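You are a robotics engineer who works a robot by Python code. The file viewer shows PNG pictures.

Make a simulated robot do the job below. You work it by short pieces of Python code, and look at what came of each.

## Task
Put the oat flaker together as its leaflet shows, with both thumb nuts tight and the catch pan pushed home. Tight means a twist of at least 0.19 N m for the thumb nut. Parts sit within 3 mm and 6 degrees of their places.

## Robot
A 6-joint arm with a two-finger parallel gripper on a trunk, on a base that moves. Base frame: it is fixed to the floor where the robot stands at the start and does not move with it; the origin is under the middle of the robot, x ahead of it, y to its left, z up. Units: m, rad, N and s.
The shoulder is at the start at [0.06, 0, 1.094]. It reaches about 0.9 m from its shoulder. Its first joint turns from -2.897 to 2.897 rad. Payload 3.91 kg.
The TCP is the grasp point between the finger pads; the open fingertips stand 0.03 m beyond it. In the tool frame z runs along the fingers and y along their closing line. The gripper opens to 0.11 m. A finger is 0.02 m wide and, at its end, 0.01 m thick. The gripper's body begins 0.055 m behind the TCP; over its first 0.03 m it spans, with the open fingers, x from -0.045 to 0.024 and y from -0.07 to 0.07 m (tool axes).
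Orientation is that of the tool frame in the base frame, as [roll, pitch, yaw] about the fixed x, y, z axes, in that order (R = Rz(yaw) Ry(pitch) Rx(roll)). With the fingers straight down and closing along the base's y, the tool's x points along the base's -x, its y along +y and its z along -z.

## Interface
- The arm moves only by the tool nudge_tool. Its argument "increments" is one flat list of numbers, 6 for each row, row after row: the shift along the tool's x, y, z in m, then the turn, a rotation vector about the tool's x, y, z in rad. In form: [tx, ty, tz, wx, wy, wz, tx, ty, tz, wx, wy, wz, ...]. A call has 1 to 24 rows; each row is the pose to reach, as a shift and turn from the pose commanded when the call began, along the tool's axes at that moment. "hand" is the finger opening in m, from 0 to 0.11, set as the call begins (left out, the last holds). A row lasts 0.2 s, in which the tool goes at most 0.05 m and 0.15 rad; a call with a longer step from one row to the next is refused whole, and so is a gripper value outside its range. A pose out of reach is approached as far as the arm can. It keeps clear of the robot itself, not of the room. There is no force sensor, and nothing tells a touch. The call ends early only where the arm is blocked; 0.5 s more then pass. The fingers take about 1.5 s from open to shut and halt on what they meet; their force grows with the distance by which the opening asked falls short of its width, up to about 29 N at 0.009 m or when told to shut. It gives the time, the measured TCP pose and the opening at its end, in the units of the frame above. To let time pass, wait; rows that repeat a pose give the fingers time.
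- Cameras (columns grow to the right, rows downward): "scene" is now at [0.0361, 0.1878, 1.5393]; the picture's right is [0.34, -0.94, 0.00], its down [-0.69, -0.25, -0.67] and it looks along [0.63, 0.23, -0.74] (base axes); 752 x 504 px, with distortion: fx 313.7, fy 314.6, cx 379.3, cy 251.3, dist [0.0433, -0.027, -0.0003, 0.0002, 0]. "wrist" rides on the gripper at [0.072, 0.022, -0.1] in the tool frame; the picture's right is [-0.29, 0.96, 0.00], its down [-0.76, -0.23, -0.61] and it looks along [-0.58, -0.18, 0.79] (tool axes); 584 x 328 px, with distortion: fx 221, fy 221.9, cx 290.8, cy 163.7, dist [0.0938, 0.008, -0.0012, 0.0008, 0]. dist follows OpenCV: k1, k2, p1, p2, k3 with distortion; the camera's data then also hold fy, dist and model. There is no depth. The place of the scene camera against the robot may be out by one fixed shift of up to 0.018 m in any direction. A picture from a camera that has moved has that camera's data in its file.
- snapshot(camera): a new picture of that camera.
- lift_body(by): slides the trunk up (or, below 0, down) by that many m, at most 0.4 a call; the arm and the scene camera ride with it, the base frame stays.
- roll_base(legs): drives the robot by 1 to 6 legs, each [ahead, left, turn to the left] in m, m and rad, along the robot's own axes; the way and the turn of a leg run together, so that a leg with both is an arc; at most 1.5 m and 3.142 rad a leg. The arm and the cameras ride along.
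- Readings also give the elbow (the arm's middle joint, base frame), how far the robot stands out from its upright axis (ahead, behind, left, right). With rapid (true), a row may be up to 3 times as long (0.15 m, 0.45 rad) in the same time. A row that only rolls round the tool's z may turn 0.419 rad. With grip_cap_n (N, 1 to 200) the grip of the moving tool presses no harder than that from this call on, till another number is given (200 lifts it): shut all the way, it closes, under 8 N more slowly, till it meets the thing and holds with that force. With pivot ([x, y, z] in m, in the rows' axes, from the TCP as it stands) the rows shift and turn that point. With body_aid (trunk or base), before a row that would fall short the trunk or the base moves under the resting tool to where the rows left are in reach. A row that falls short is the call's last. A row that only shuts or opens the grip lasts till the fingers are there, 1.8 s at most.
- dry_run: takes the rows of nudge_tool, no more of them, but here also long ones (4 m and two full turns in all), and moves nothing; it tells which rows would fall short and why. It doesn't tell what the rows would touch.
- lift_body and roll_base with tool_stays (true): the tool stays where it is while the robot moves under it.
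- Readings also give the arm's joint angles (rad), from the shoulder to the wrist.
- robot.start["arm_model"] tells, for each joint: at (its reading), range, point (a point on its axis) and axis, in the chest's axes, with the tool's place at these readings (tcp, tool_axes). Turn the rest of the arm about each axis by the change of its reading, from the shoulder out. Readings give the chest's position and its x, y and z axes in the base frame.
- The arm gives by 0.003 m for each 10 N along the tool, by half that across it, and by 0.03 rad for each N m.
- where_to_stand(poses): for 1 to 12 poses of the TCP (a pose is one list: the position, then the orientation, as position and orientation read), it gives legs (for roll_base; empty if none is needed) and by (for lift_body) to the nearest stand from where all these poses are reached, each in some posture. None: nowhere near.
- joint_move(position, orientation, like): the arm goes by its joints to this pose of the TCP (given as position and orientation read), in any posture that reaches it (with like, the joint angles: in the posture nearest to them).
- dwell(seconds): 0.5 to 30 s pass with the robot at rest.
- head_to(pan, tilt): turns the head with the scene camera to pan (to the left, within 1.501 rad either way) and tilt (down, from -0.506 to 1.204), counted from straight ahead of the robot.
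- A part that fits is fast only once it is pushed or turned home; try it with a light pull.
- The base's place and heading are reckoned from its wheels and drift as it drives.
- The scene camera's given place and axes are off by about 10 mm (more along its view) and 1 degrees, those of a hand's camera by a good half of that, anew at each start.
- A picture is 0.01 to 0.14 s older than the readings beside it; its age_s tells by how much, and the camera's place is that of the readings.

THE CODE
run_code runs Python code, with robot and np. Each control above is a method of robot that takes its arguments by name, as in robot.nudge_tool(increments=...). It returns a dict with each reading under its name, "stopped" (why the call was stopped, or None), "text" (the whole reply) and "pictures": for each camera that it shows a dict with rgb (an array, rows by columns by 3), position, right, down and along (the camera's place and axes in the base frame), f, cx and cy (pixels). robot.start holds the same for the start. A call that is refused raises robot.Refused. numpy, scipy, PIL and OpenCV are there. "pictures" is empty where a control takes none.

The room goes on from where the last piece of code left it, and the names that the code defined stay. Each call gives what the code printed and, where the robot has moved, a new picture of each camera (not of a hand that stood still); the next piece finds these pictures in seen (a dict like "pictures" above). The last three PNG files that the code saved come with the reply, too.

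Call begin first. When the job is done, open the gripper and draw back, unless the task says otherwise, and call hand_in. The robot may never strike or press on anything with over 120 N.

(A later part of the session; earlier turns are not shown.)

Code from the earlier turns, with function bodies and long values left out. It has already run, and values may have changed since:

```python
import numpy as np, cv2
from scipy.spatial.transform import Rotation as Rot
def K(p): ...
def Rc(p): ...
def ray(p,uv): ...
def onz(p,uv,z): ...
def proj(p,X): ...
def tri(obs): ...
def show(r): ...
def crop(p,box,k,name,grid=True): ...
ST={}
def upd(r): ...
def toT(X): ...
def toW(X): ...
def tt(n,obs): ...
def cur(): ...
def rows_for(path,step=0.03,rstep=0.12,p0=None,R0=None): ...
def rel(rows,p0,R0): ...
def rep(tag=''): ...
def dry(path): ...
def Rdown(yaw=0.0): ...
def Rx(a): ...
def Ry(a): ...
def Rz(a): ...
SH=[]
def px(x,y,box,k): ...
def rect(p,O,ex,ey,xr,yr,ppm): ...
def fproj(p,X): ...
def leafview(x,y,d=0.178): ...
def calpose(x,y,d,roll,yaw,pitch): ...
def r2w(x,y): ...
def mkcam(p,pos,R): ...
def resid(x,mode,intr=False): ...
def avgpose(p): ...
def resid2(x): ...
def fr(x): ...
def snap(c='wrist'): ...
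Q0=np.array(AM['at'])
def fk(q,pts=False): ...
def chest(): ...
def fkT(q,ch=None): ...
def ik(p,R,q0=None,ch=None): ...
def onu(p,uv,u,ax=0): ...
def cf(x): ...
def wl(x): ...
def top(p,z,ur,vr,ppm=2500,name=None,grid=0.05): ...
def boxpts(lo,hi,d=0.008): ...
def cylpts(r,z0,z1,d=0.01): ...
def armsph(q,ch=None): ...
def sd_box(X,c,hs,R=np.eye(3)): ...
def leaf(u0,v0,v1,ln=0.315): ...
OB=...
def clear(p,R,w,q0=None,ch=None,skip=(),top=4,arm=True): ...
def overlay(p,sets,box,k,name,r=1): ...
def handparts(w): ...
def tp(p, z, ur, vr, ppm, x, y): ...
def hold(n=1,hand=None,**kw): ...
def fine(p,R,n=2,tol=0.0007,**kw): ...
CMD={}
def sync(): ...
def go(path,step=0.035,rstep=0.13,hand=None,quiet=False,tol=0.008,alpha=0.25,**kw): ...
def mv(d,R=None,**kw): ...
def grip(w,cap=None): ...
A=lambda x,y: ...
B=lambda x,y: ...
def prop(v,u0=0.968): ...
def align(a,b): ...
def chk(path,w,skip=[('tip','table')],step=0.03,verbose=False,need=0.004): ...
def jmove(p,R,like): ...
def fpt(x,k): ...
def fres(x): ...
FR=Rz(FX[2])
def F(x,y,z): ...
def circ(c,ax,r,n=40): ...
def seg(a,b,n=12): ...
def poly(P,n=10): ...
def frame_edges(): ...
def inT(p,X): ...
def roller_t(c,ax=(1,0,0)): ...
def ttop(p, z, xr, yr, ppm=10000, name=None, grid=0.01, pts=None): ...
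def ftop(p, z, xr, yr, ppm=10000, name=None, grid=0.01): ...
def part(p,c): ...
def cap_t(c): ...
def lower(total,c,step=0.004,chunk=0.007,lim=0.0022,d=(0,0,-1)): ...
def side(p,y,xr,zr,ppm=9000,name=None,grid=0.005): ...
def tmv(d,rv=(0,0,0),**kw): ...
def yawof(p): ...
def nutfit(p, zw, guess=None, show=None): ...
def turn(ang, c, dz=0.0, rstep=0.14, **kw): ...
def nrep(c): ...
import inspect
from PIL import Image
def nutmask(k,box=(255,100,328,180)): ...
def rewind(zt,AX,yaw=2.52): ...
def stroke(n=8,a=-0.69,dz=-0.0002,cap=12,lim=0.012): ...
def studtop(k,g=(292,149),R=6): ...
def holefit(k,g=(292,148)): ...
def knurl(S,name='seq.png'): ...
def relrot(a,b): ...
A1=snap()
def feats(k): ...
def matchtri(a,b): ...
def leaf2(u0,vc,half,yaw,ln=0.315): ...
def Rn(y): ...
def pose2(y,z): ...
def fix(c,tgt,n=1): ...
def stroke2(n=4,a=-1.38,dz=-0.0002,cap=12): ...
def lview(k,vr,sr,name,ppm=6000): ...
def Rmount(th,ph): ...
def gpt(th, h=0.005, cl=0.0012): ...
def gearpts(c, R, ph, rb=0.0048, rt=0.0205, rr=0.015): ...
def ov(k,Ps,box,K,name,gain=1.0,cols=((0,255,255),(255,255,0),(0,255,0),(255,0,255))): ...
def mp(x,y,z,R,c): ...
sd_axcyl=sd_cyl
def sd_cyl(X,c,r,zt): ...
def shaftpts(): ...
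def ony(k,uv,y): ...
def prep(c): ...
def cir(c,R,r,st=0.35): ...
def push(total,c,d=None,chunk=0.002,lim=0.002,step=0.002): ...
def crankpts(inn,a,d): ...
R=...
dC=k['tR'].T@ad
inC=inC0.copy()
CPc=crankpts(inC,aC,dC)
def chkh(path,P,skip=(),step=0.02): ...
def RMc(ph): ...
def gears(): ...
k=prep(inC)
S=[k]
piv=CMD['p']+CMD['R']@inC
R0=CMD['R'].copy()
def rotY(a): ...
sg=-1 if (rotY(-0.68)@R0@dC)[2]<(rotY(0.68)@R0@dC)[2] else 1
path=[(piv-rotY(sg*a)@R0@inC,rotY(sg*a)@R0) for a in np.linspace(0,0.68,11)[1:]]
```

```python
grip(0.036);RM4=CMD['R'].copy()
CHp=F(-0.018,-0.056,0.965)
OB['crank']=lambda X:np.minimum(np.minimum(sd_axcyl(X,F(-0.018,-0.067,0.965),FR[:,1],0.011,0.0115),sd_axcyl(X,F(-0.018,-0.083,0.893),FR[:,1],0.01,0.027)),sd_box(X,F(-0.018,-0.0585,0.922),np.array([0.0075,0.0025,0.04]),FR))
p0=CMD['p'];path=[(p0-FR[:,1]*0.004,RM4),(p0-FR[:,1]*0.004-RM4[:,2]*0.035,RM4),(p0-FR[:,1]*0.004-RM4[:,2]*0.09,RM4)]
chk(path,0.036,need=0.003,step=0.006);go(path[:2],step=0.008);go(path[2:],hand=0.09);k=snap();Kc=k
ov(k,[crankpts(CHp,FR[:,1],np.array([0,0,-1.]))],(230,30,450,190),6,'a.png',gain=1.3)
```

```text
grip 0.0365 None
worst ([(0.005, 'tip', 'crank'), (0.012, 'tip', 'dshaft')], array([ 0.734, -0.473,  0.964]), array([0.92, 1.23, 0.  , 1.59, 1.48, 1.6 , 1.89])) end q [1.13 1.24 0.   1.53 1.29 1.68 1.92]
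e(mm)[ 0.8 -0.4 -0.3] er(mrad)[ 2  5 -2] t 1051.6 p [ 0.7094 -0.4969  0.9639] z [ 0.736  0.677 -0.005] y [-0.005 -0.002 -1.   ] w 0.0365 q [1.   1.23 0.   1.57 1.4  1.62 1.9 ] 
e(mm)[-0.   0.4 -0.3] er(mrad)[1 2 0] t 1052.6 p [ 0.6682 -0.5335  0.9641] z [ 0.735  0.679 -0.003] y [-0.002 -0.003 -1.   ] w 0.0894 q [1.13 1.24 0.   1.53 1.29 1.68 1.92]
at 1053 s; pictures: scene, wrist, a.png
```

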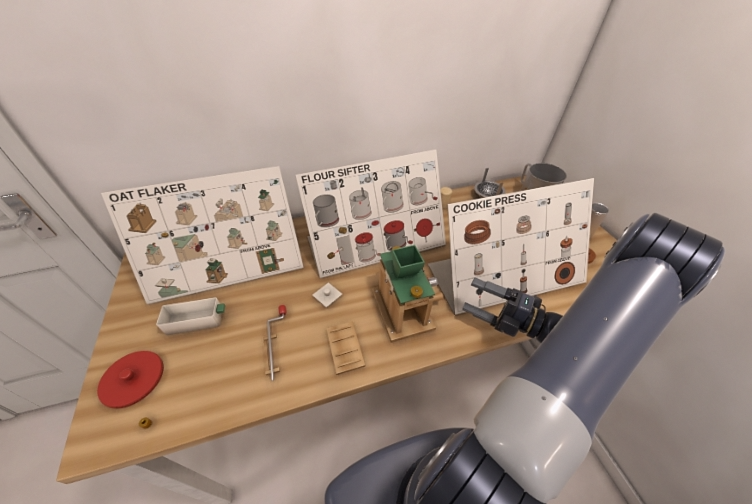

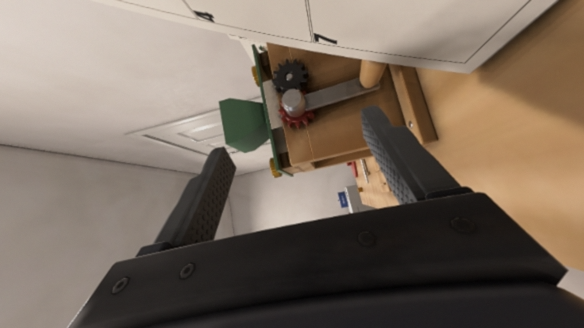

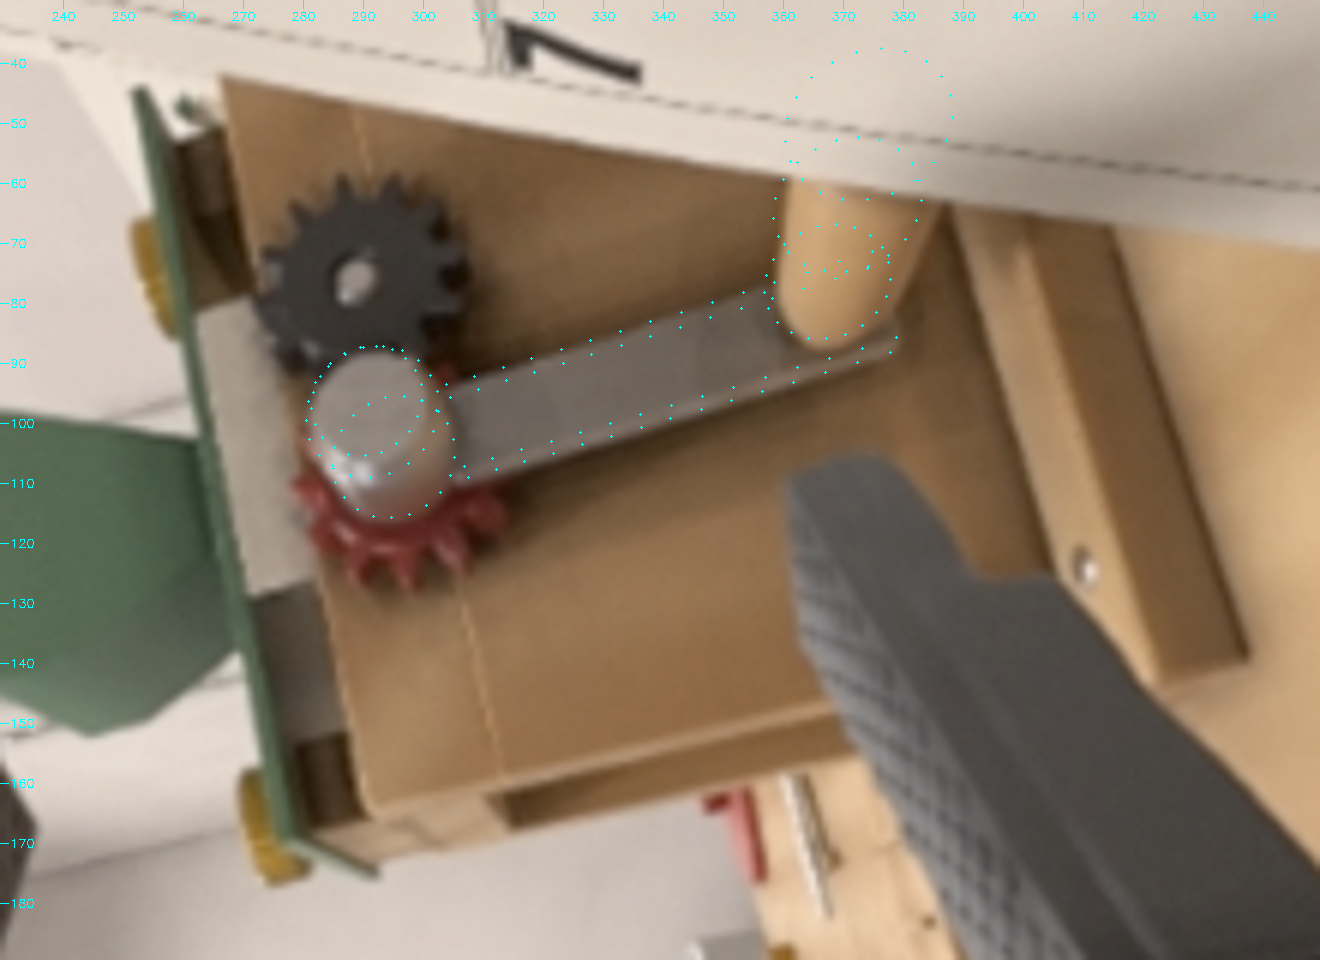

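```python
path=[(np.array([0.63,-0.53,1.04]),RM4),(np.array([0.62,-0.46,1.06]),Rdown(-1.6)@Ry(0.3)),(np.array([0.62,-0.40,1.04]),Rdown(-0.8)),(np.array([0.63,-0.40,0.99]),Rdown(0)),(np.array([0.635,-0.40,0.90]),Rdown(0))]
chk(path,0.1,need=0.015);go(path,hand=0.1);F1=snap()
R=Ry(-0.5)@Rdown(0);path=[(np.array([0.63,-0.40,0.915]),R)]
try:
    chk(path,0.1,need=0.012);go(path);F2=snap()
except RuntimeError as e: print(e)
def front(k,x,name):
    im=rect(k,F(x,0,0.91),-FR[:,1],np.array([0,0,1.]),(-0.07,0.07),(-0.07,0.06),7000).copy()
    for z in np.arange(0.85,0.965,0.01):
        Y=int((0.97-z)*7000);cv2.line(im,(0,Y),(30,Y),(0,255,255));cv2.putText(im,'%.3f'%z,(32,Y+4),0,0.45,(0,255,255))
    for y in np.arange(-0.06,0.065,0.01):
        X=int((0.07-y)*7000);cv2.line(im,(X,0),(X,20),(0,255,255));cv2.putText(im,'%d'%round(y*1000),(X-10,34),0,0.45,(0,255,255))
    Image.fromarray(im).save(name)
front(F1,-0.075,'a.png');front(SH[-1],-0.075,'b.png')
```

```text
worst ([(0.01, 'body', 'frame'), (0.015, 'wrist', 'frame')], array([ 0.635, -0.4  ,  0.9  ]), array([ 0.36,  0.75,  0.  ,  2.01, -0.  ,  0.37, -0.36])) end q [ 0.36  0.75  0.    2.01 -0.    0.37 -0.36]
Traceback (most recent call last):
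  File "code187", line 2, in <module>
    chk(path,0.1,need=0.015);go(path,hand=0.1);F1=snap()
    ~~~^^^^^^^^^^^^^^^^^^^^^
  File "code61", line 13, in chk
    if fail or worst[0][0][0]<need: raise RuntimeError('check failed')
                                    ^^^^^^^^^^^^^^^^^^^^^^^^^^^^^^^^^^
RuntimeError: check failed
at 1053 s; pictures: none, as the robot has not moved
```

```python
path=[(np.array([0.63,-0.53,1.04]),RM4),(np.array([0.62,-0.46,1.06]),Rdown(-1.6)@Ry(0.3)),(np.array([0.61,-0.40,1.04]),Rdown(-0.8)),(np.array([0.615,-0.40,0.99]),Rdown(0)),(np.array([0.615,-0.40,0.91]),Rdown(0))]
chk(path,0.1,need=0.015);go(path,hand=0.1);F1=snap()
def front(k,x,name):
    im=rect(k,F(x,0,0.91),-FR[:,1],np.array([0,0,1.]),(-0.07,0.07),(-0.07,0.06),7000).copy()
    for z in np.arange(0.85,0.965,0.01):
        Y=int((0.97-z)*7000);cv2.line(im,(0,Y),(30,Y),(0,255,255));cv2.putText(im,'%.3f'%z,(32,Y+4),0,0.45,(0,255,255))
    for y in np.arange(-0.06,0.065,0.01):
        X=int((0.07-y)*7000);cv2.line(im,(X,0),(X,20),(0,255,255));cv2.putText(im,'%d'%round(y*1000),(X-10,34),0,0.45,(0,255,255))
    Image.fromarray(im).save(name)
front(F1,-0.075,'a.png');ftop(F1,0.861,(-0.1,0.08),(-0.07,0.07),6000,'b.png')
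ftop(A1,0.861,(0.0,0.1),(-0.07,0.07),6000,'c.png')
```

```text
worst ([(0.024, 'tip', 'frame'), (0.036, 'tip', 'studs')], array([ 0.615, -0.43 ,  1.05 ]), array([0.55, 0.36, 0.  , 1.92, 0.14, 0.97, 0.57])) end q [ 0.38  0.7   0.    2.08 -0.    0.36 -0.38]
e(mm)[0.9 1.5 0. ] er(mrad)[-4  2 -1] t 1061.4 p [ 0.6159 -0.3985  0.91  ] z [-0.002 -0.004 -1.   ] y [ 0.001  1.    -0.004] w 0.0996 q [ 0.39  0.7   0.    2.08 -0.01  0.36 -0.38]
at 1061 s; pictures: scene, wrist, a.png, b.png, c.png
```

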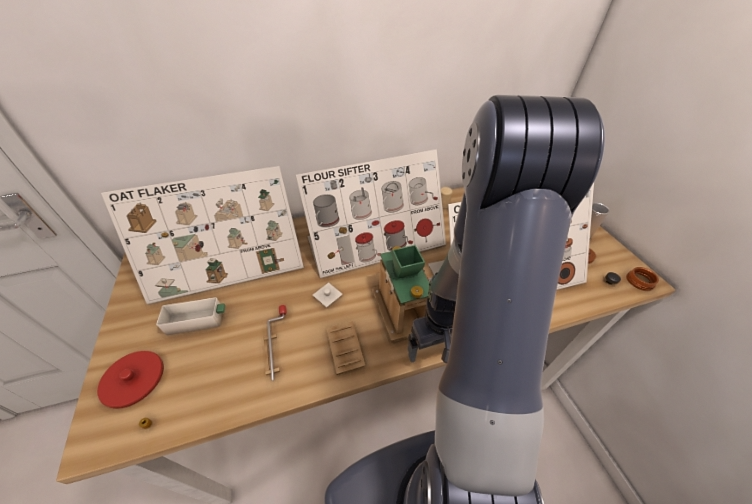

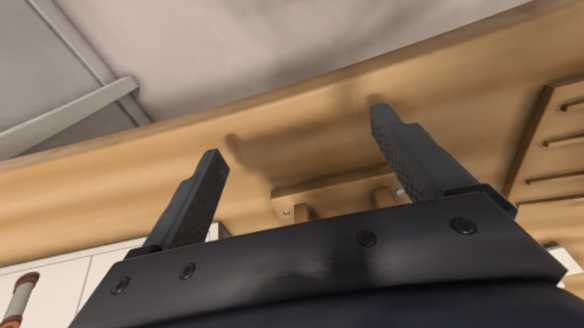

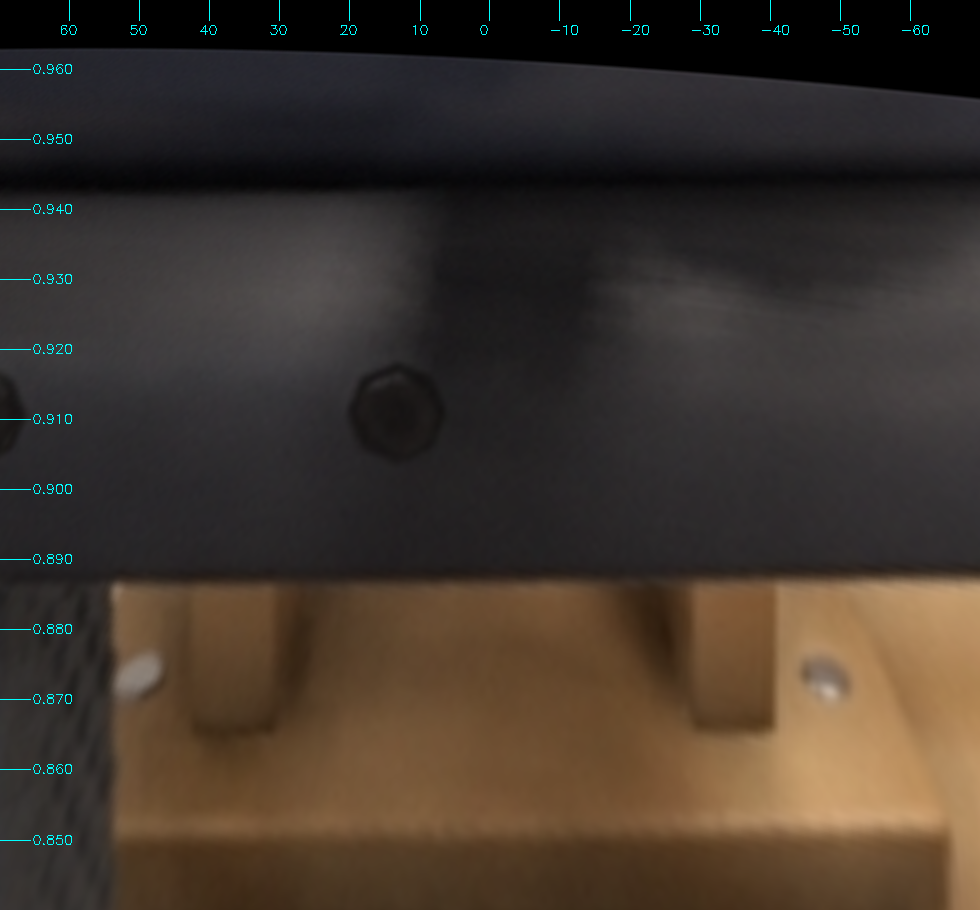

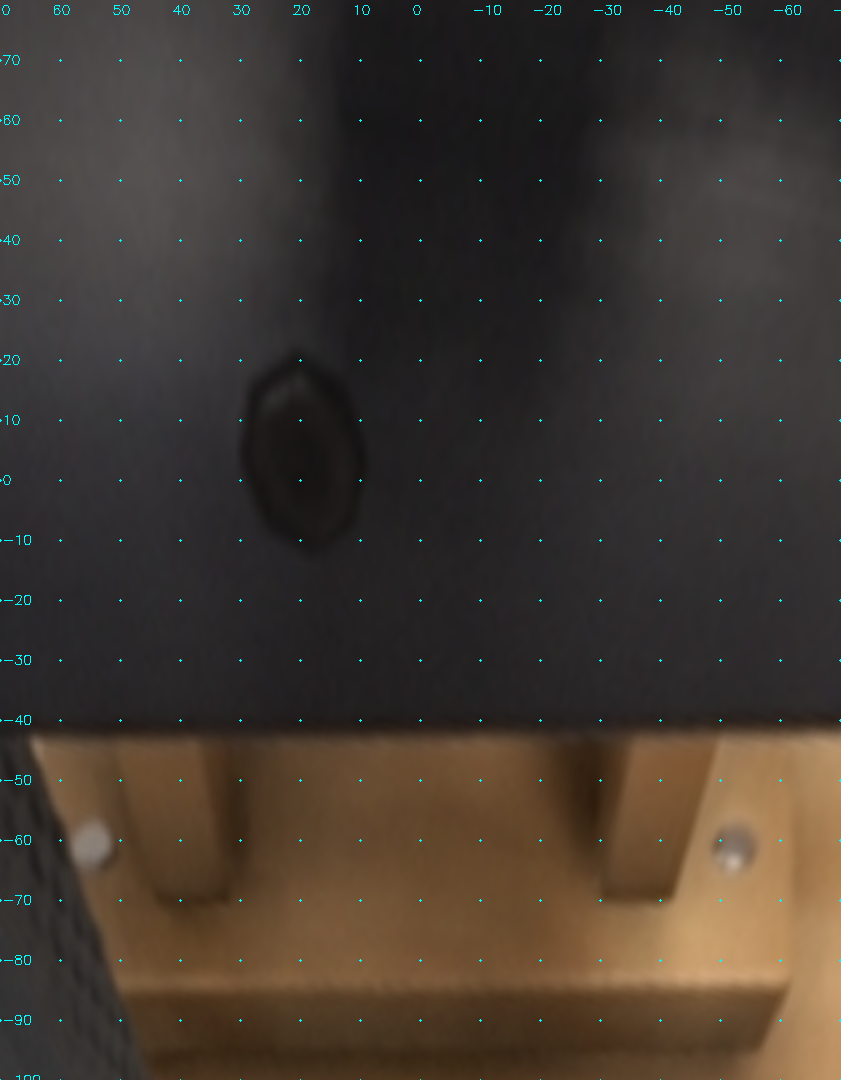

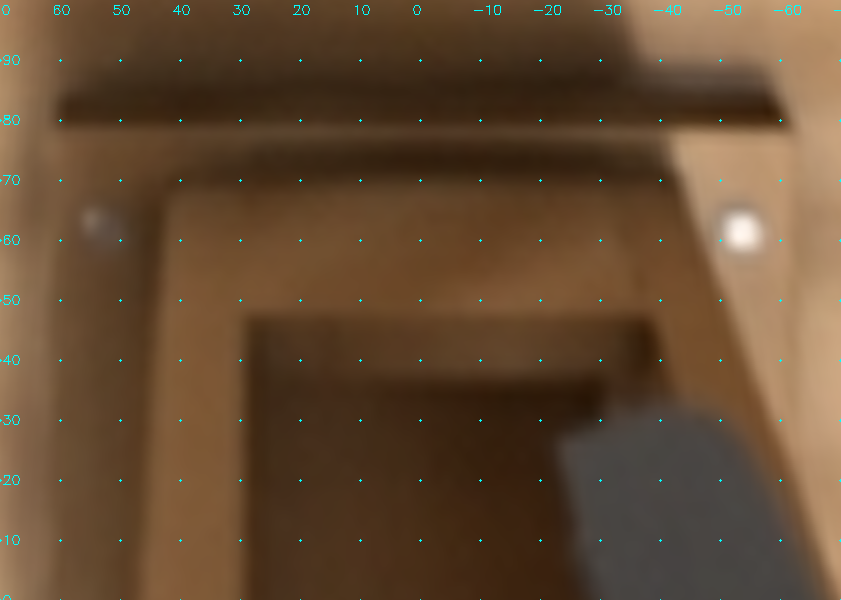

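```python
path=[(np.array([0.615,-0.40,1.10]),Rdown(0)),(np.array([0.66,-0.2,1.12]),Rdown(0.2)),(np.array([0.80,0.05,1.05]),Rdown(0.5)),(np.array([0.88,0.13,1.0]),Rdown(0))]
chk(path,0.11,need=0.015);go(path,hand=0.11);P1=snap()
path=[(np.array([0.865,0.14,0.99]),Rdown(1.47))];chk(path,0.11,need=0.015);go(path);P2=snap()
for i,k in enumerate((P1,P2)): top(k,0.90,(0.84,0.95),(0.05,0.24),6500,'v%d.png'%i,0.01)
```

```text
worst ([(0.029, 'body', 'frame'), (0.038, 'body', 'studs')], array([ 0.615, -0.4  ,  0.937]), array([ 0.39,  0.61,  0.  ,  2.08, -0.  ,  0.45, -0.38])) end q [-0.65  1.37  0.    0.23 -0.    1.54  0.65]
e(mm)[-1.6  0.   1.9] er(mrad)[-1 -1  7] t 1068.1 p [0.8784 0.13   1.0019] z [ 0.001 -0.001 -1.   ] y [-0.007  1.    -0.001] w 0.1097 q [-0.65  1.34  0.    0.28 -0.    1.52  0.64] 
worst ([(0.059, 'tip', 'pan'), (0.083, 'fing', 'pan')], array([0.865, 0.14 , 0.99 ]), array([-0.67,  1.33,  0.  ,  0.34,  0.  ,  1.47, -0.8 ])) end q [-0.67  1.33  0.    0.34  0.    1.47 -0.8 ]
e(mm)[-1.8 -0.2  0.1] er(mrad)[ 0 -5  5] t 1071.1 p [0.8632 0.1398 0.9901] z [ 0.005 -0.    -1.   ] y [-0.995  0.096 -0.005] w 0.1097 q [-0.68  1.32  0.    0.35 -0.    1.46 -0.8 ]
at 1071 s; pictures: scene, wrist, v0.png, v1.png
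```

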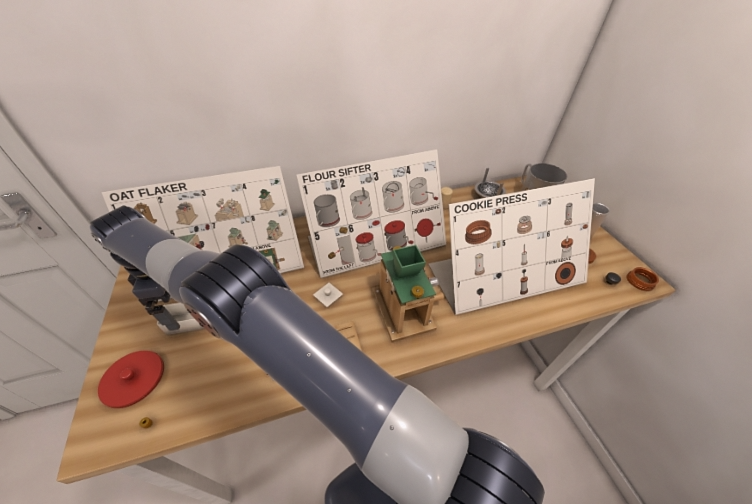

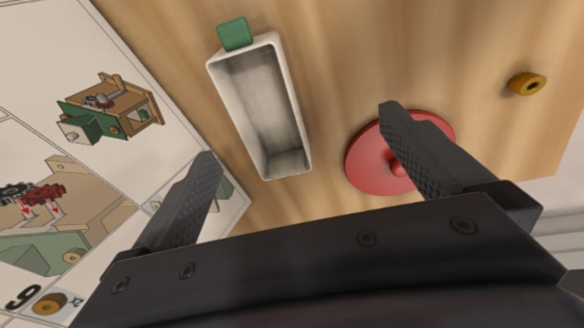

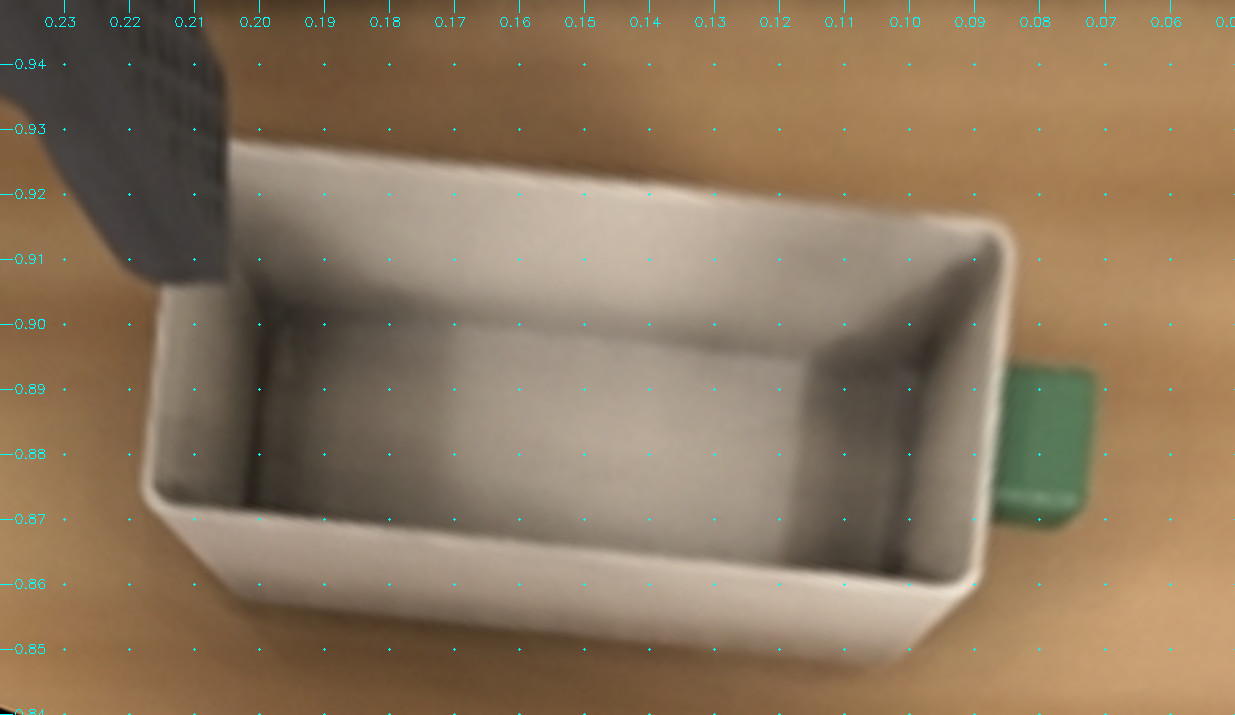

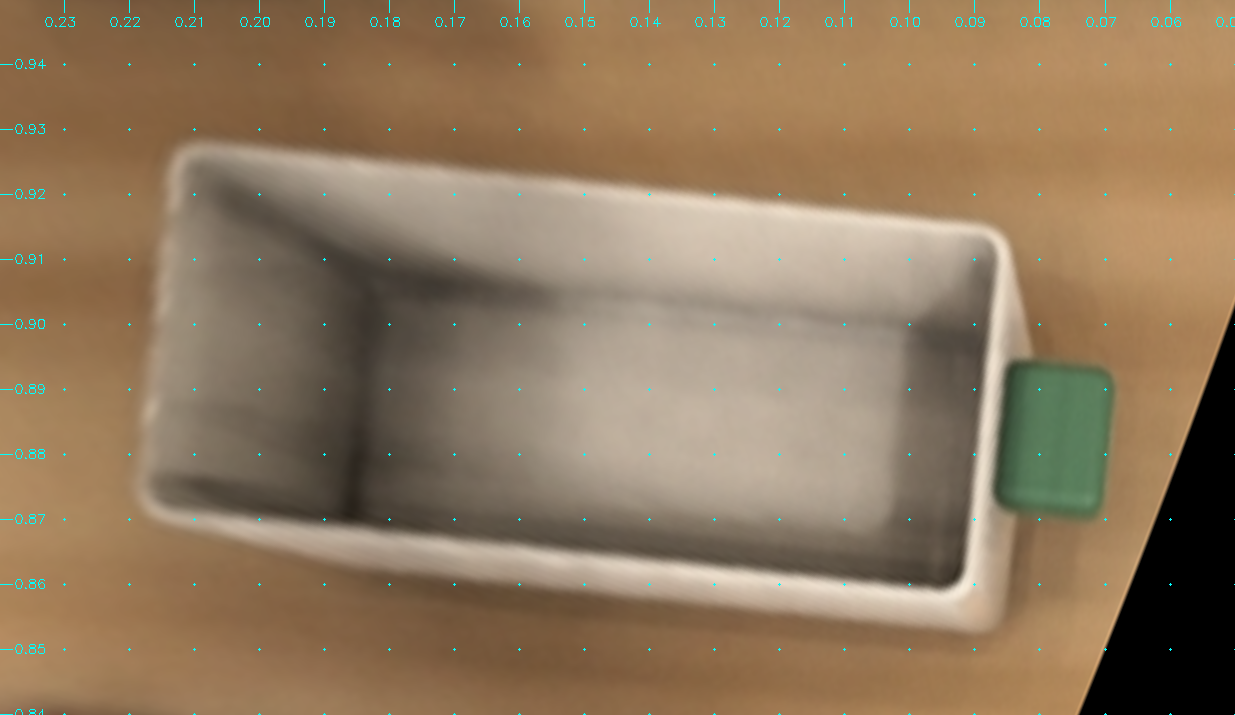

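```python
PO=np.array([0.8868,0.0868,0.8495]);psi=np.radians(84.2);PR=Rz(psi)
OB['pan']=lambda X:sd_box(X,PO+PR@[0.065,0,0.025],np.array([0.065,0.029,0.026]),PR)
thP=0.70;RP=Rdown(psi)@Ry(-thP);print(RP[:,2],RP[:,0])
corner=np.array([-0.01,0,0.029])
pP=PO+PR@[-0.002,0,0.036]-RP@corner
path=[(np.array([0.87,0.04,1.0]),Rdown(psi)),(pP-PR[:,0]*0.04+[0,0,0.04],RP),(pP-PR[:,0]*0.04,RP)]
chk(path,0.05,need=0.012);go(path[:1]);go(path[1:],hand=0.05);P3=snap()
def panpts(O,R,kz=(0.030,0.043)):
    P=[]
    for z in (0,0.0505):
        P+=[[x,y,z] for x in np.linspace(0,0.13,27) for y in (-0.0287,0.0287)]+[[x,y,z] for x in (0,0.13) for y in np.linspace(-0.0287,0.0287,13)]
    P+=[[x,y,z] for x in (0,0.13) for y in (-0.0287,0.0287) for z in np.linspace(0,0.05,11)]
    for z in kz: P+=[[x,y,z] for x in np.linspace(-0.016,0,5) for y in (-0.012,0.012)]+[[-0.016,y,z] for y in np.linspace(-0.012,0.012,7)]
    return O+np.array(P)@R.T
ov(P3,[panpts(PO,PR)],(215,60,375,200),7,'a.png')
```

```text
[ 0.0651  0.6409 -0.7648] [-0.0773 -0.7609 -0.6442]
worst ([(0.038, 'fing', 'rknob'), (0.039, 'tip', 'rknob')], array([0.88 , 0.019, 0.901]), array([-0.31,  1.19,  0.  ,  1.1 ,  0.98,  0.79, -1.86])) end q [-0.31  1.19  0.    1.1   0.98  0.79 -1.86]
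e(mm)[-1.4  0.7  1.1] er(mrad)[ 2 -5  4] t 1072.1 p [0.8686 0.0407 1.0011] z [ 0.005  0.002 -1.   ] y [-0.995  0.097 -0.005] w 0.1097 q [-0.55  1.1   0.    0.77  0.    1.27 -0.93] 
e(mm)[-1.3 -0.9  0.1] er(mrad)[-3 -2 -1] t 1074.0 p [0.8786 0.0179 0.9013] z [ 0.067  0.638 -0.767] y [-0.995  0.102 -0.002] w 0.0504 q [-0.31  1.19  0.    1.11  0.97  0.79 -1.85]
at 1074 s; pictures: scene, wrist, a.png
```

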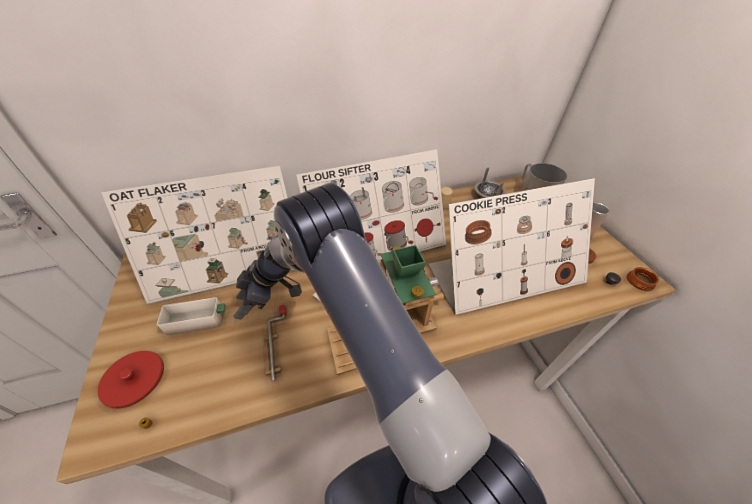

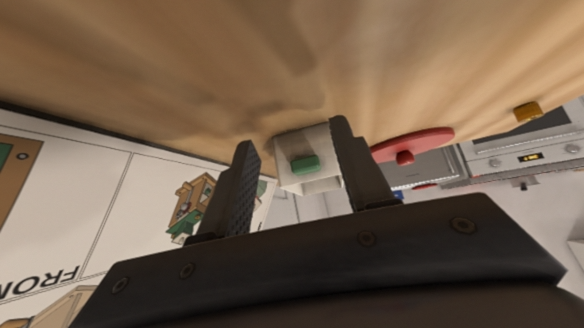

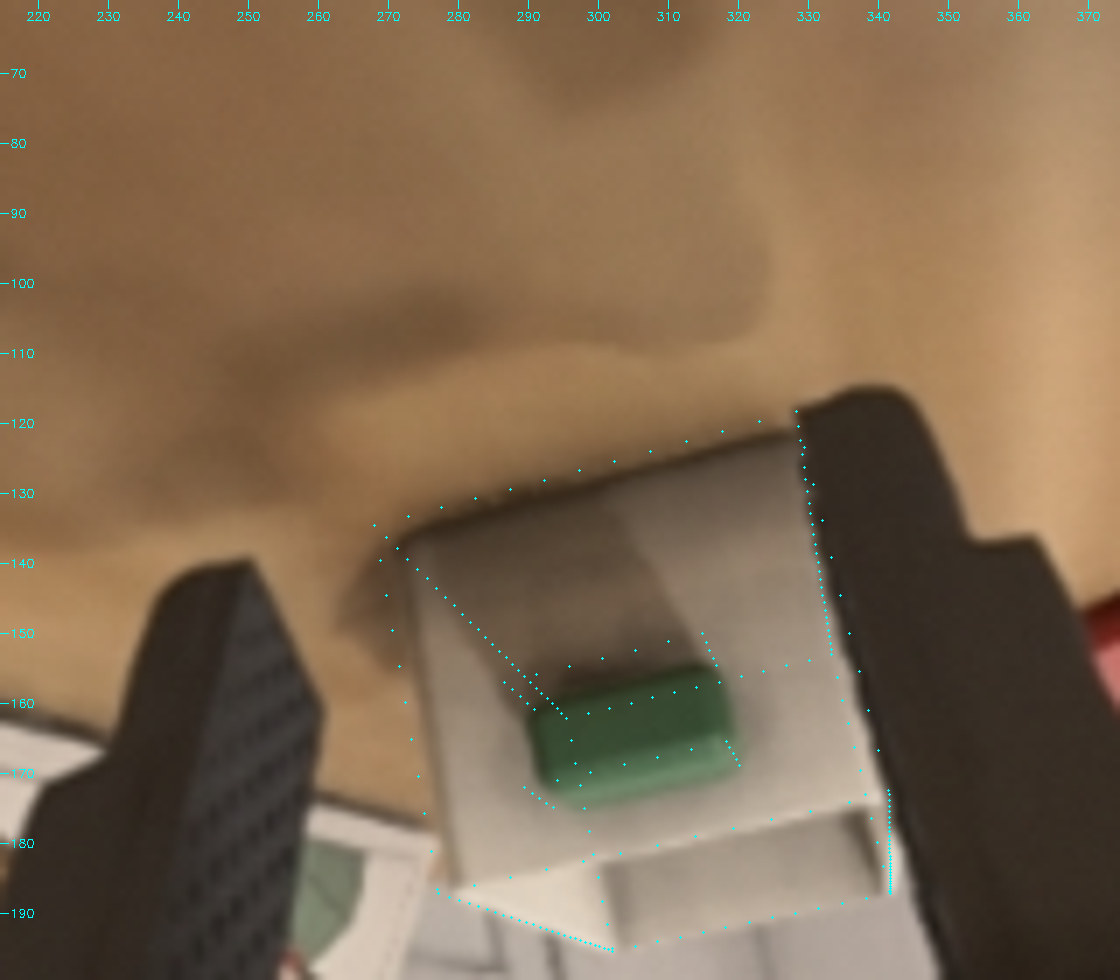

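```python
PO=np.array([0.8858,0.0868,0.8495]);tg=PO+PR@[-0.002,0,0.0382]
d=fix(corner,tg-PR[:,0]*0.012);mv(d,step=0.01,quiet=True,hand=0.04);d=fix(corner,tg-PR[:,0]*0.004);mv(d,step=0.005,quiet=True);d=fix(corner,tg);mv(d,step=0.003,quiet=True)
k=snap();P4=k;print((PR.T@(inT(k,corner)-tg)*1000).round(1))
ov(k,[panpts(PO,PR,(0.0335,0.0435)),np.array([inT(k,corner+[0,s*0.02,0]) for s in (-1,1)])],(235,95,355,200),9,'a.png',gain=1.3)
```

```text
[-0.9  0.4  0.2]
at 1076 s; pictures: scene, wrist, a.png
```

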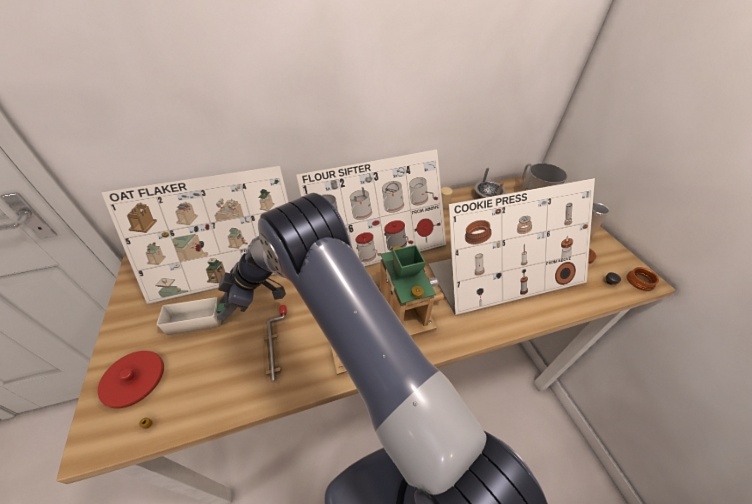

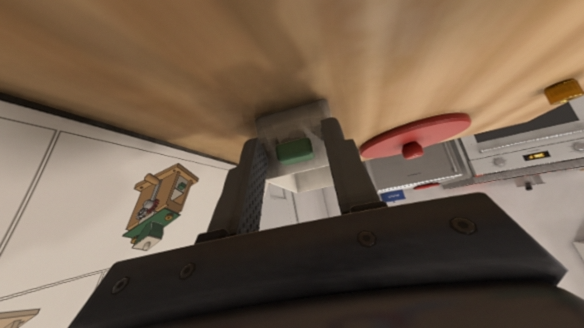

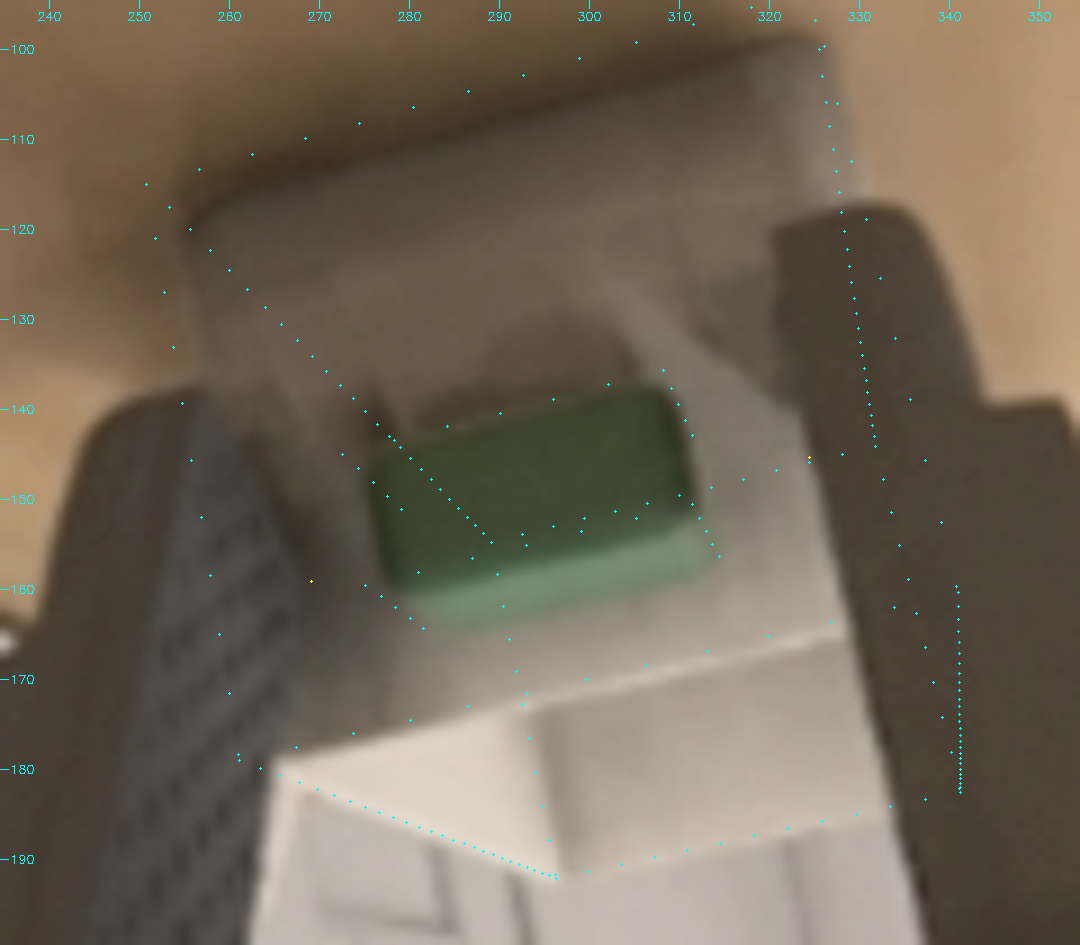

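```python
mv(PR[:,0]*0.0008+[0,0,0.0003],quiet=True);grip(0.0,cap=200);k=snap();P5=k
POt=k['tR'].T@(PO-k['tp']);PRt=k['tR'].T@PR;print(POt,PRt.round(3))
def hp(k): return panpts(inT(k,POt),k['tR']@PRt,(0.0335,0.0435))
ov(k,[hp(k)],(245,90,345,200),7,'a.png',gain=1.3)
mv([0,0,0.03],step=0.006);k=snap();P6=k;ov(k,[hp(k)],(245,90,345,200),7,'b.png',gain=1.3)
upd(robot.dwell(seconds=3));k=snap();ov(k,[hp(k)],(245,90,345,200),7,'c.png',gain=1.3)
```

```text
grip 0.0226 None
[0.0142 0.0002 0.0598] [[-0.765 -0.001 -0.644]
 [-0.001  1.    -0.002]
 [ 0.644 -0.001 -0.765]]
e(mm)[-0.4  0.1 -0.9] er(mrad)[-3  2  1] t 1079.9 p [0.8833 0.0593 0.9335] z [ 0.063  0.638 -0.767] y [-0.995  0.1    0.001] w 0.0226 q [-0.38  1.16  0.    1.04  0.91  0.8  -1.7 ]
at 1083 s; pictures: scene, wrist, a.png, b.png, c.png
```

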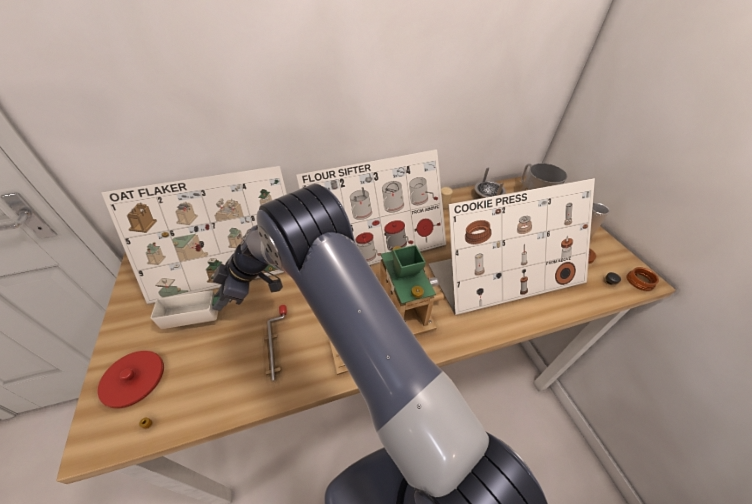

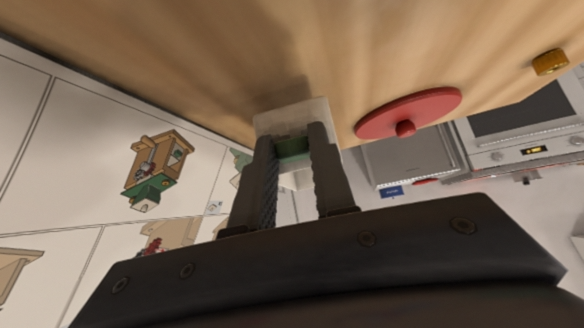

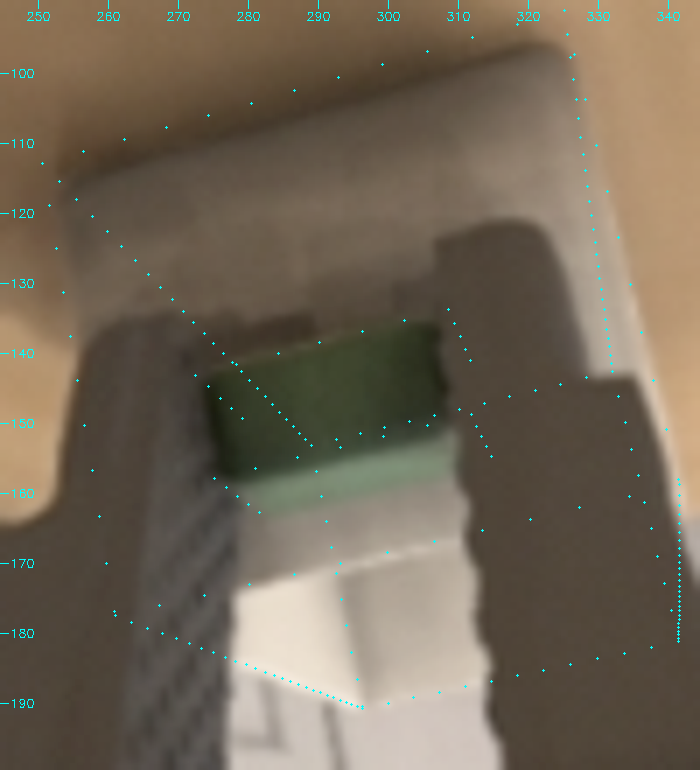

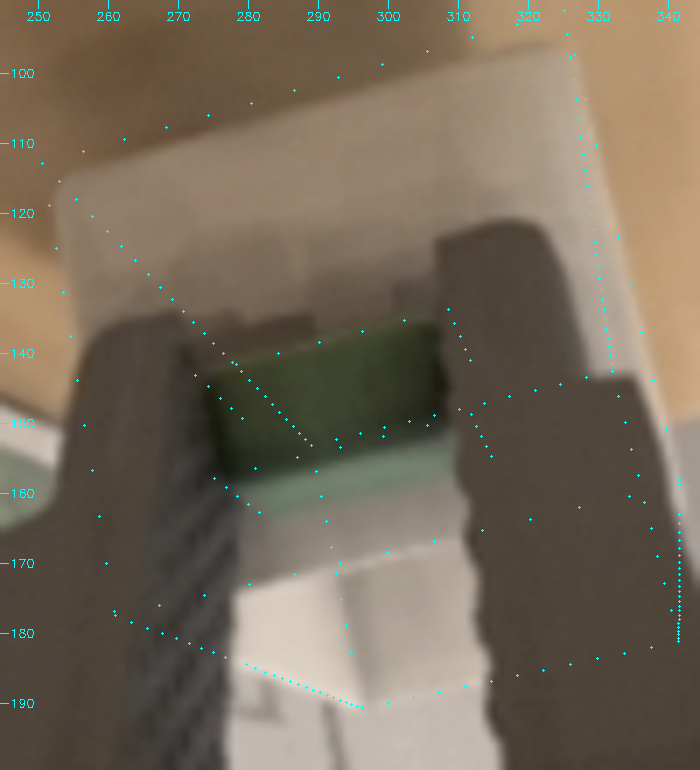

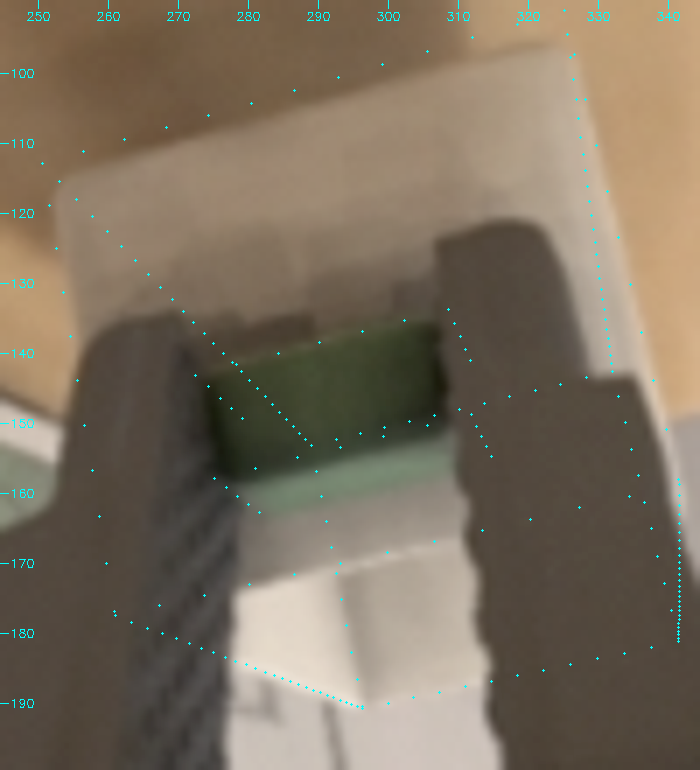

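```python
print(ST['r']['text']);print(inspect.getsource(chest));print(chest())
RI=FR@PRt.T
def pin(x,y=0.001,z=0.864): return (F(x,y,z)-RI@POt,RI)
c0=chest()
for du,dv,dz in ((0,0,0),(-0.15,0,0),(-0.25,0,0),(-0.25,0,-0.1),(0,0.25,0),(-0.1,0.15,0),(-0.1,0.25,0),(-0.15,0.15,0),(-0.2,0.1,0)):
    ch=(c0[0]+np.array([du,dv,dz]),)+tuple(c0[1:]);q=np.array([0.6,0.5,0,2,-1,0.6,0.5]);out=[]
    for x in (-0.23,-0.18,-0.13,-0.09,-0.05):
        q,e=ik(*pin(x),q,ch);out.append((q[[0,1,3,4,5,6]].round(1).tolist(),round(e,3)))
    print(du,dv,dz,out[0],out[2],out[4])
```

```text
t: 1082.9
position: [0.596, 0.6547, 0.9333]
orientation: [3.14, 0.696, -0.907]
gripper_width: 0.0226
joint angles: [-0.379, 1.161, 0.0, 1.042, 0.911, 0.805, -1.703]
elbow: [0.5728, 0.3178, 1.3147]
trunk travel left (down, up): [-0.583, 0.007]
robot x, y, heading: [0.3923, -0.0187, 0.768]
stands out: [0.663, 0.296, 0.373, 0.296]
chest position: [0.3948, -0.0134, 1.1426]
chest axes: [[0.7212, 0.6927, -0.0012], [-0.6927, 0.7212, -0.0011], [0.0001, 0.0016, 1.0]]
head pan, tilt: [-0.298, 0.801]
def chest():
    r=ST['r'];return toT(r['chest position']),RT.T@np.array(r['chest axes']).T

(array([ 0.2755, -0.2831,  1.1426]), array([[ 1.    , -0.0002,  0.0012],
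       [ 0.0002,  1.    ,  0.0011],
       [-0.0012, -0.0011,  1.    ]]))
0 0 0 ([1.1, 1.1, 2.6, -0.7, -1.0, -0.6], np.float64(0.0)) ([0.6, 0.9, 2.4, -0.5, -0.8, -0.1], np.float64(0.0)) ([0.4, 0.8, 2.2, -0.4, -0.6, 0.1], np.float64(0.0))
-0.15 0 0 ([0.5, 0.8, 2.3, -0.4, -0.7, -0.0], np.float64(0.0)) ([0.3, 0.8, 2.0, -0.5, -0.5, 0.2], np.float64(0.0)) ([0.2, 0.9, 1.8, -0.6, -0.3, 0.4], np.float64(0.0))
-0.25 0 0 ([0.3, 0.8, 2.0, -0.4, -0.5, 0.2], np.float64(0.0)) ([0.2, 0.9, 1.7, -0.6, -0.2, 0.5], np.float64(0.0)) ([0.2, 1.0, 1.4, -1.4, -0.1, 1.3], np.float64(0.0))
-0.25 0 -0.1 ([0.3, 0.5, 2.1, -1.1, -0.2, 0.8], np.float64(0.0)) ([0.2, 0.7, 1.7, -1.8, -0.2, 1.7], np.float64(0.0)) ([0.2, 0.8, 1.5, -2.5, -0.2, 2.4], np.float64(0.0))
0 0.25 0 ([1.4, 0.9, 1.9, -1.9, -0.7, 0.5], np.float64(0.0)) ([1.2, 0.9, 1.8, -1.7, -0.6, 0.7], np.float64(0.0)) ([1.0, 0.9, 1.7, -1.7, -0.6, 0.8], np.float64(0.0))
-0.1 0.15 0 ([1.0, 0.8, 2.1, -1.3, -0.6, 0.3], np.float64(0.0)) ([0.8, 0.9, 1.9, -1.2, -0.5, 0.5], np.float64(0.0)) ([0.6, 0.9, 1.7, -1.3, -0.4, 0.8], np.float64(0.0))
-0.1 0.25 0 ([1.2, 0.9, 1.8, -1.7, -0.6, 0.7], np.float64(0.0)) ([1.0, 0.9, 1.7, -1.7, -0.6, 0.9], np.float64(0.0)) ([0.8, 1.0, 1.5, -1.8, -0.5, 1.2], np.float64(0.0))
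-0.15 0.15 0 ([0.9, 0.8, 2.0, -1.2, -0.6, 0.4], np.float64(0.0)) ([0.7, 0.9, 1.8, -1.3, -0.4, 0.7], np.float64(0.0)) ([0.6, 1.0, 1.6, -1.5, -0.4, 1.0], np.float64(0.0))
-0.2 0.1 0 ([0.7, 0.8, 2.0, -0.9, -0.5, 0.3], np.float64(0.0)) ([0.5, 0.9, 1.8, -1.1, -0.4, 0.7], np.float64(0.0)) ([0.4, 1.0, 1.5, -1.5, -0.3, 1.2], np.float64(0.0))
at 1083 s; pictures: none, as the robot has not moved
```

```python
del OB['pan'];HP=panpts(POt,PRt,(0.0335,0.0435))
path=[(CMD['p']+[-0.02,0,0.10],CMD['R']),(np.array([0.80,-0.06,1.05]),CMD['R'])]
chk(path,0.023,need=0.015);assert chkh(path,HP)>0.02;go(path,step=0.03)
r=upd(robot.roll_base(legs=[[-0.05,0.27,0.0]]));sync();print(r['stopped'],chest(),CMD['p'],ST['base'])
```

```text
worst ([(0.093, 'cam', 'rknob'), (0.1, 'fing', 'table')], array([0.879, 0.059, 0.959]), array([-0.38,  1.11,  0.  ,  1.07,  0.89,  0.82, -1.68])) end q [-0.2   0.71  0.    1.52  0.9   0.9  -1.85]
held worst (0.047, 'table', (np.float64(0.88), np.float64(0.059), np.float64(0.951)))
e(mm)[-0.4  1.6  0.9] er(mrad)[0 1 2] t 1085.1 p [ 0.7996 -0.0584  1.0509] z [ 0.064  0.64  -0.765] y [-0.995  0.1    0.   ] w 0.0226 q [-0.2   0.71  0.    1.53  0.9   0.9  -1.85] 
None (array([ 0.2266, -0.0162,  1.1424]), array([[ 1.    ,  0.0006,  0.001 ],
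       [-0.0006,  1.    ,  0.0002],
       [-0.001 , -0.0002,  1.    ]])) [0.7487 0.2067 1.0503] [0.1737 0.1434 0.759 ]
at 1087 s; pictures: scene, wrist
```

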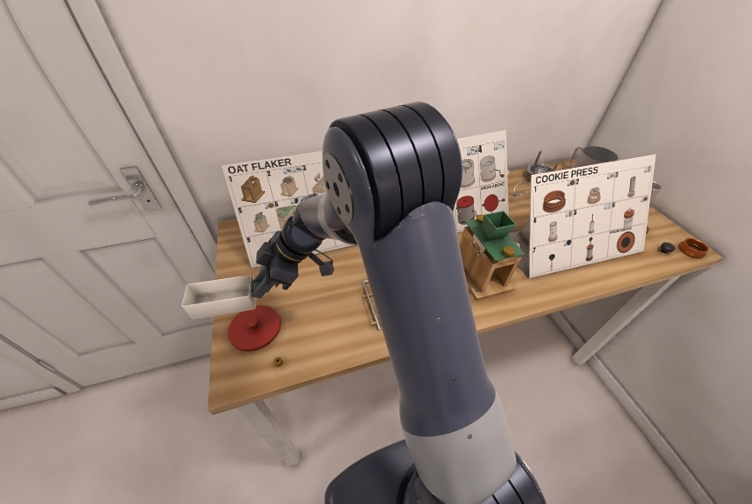

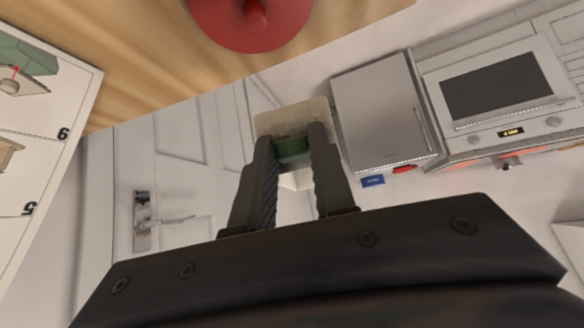

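```python
path=[(np.array([0.68,0.0,1.05]),Rz(-0.7)@CMD['R']),(np.array([0.53,-0.25,1.03]),Rz(0.2)@RI),pin(-0.245,0.001,0.93)]
chk(path,0.023,need=0.02);assert chkh(path,HP)>0.02;go(path,step=0.03,rstep=0.1);Q0=snap()
path=[pin(-0.245,0.06,0.90)];chk(path,0.023,need=0.02);assert chkh(path,HP)>0.015;go(path,step=0.02);Q1=snap()
def fpts():
    P=[[-0.0845,y,z] for y in np.linspace(-0.061,0.062,25) for z in (0.8495,0.861)]+[[-0.071,y,z] for y in (-0.042,-0.030,0.032,0.044) for z in np.linspace(0.861,0.95,19)]+[[x,y,0.861] for x in np.linspace(-0.0845,0.08,20) for y in (-0.061,0.062)]
    return np.array([F(*p) for p in P])
ov(Q0,[fpts(),hp(Q0)],(220,80,400,200),7,'a.png',gain=1.2);ov(Q1,[fpts(),hp(Q1)],(190,90,370,215),7,'b.png',gain=1.2)
```

```text
worst ([(0.144, 'tip', 'frame'), (0.157, 'fing', 'frame')], array([ 0.523, -0.276,  1.021]), array([ 1.21,  0.49,  0.  ,  2.09,  1.13,  0.77, -2.3 ])) end q [ 1.36  0.7   0.    1.87  1.13  0.77 -2.28]
held worst (0.02, 'frame', (np.float64(0.51), np.float64(-0.323), np.float64(1.004)))
Traceback (most recent call last):
  File "code195", line 2, in <module>
    chk(path,0.023,need=0.02);assert chkh(path,HP)>0.02;go(path,step=0.03,rstep=0.1);Q0=snap()
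                                     ^^^^^^^^^^^^^^^^^^
AssertionError
at 1087 s; pictures: none, as the robot has not moved
```

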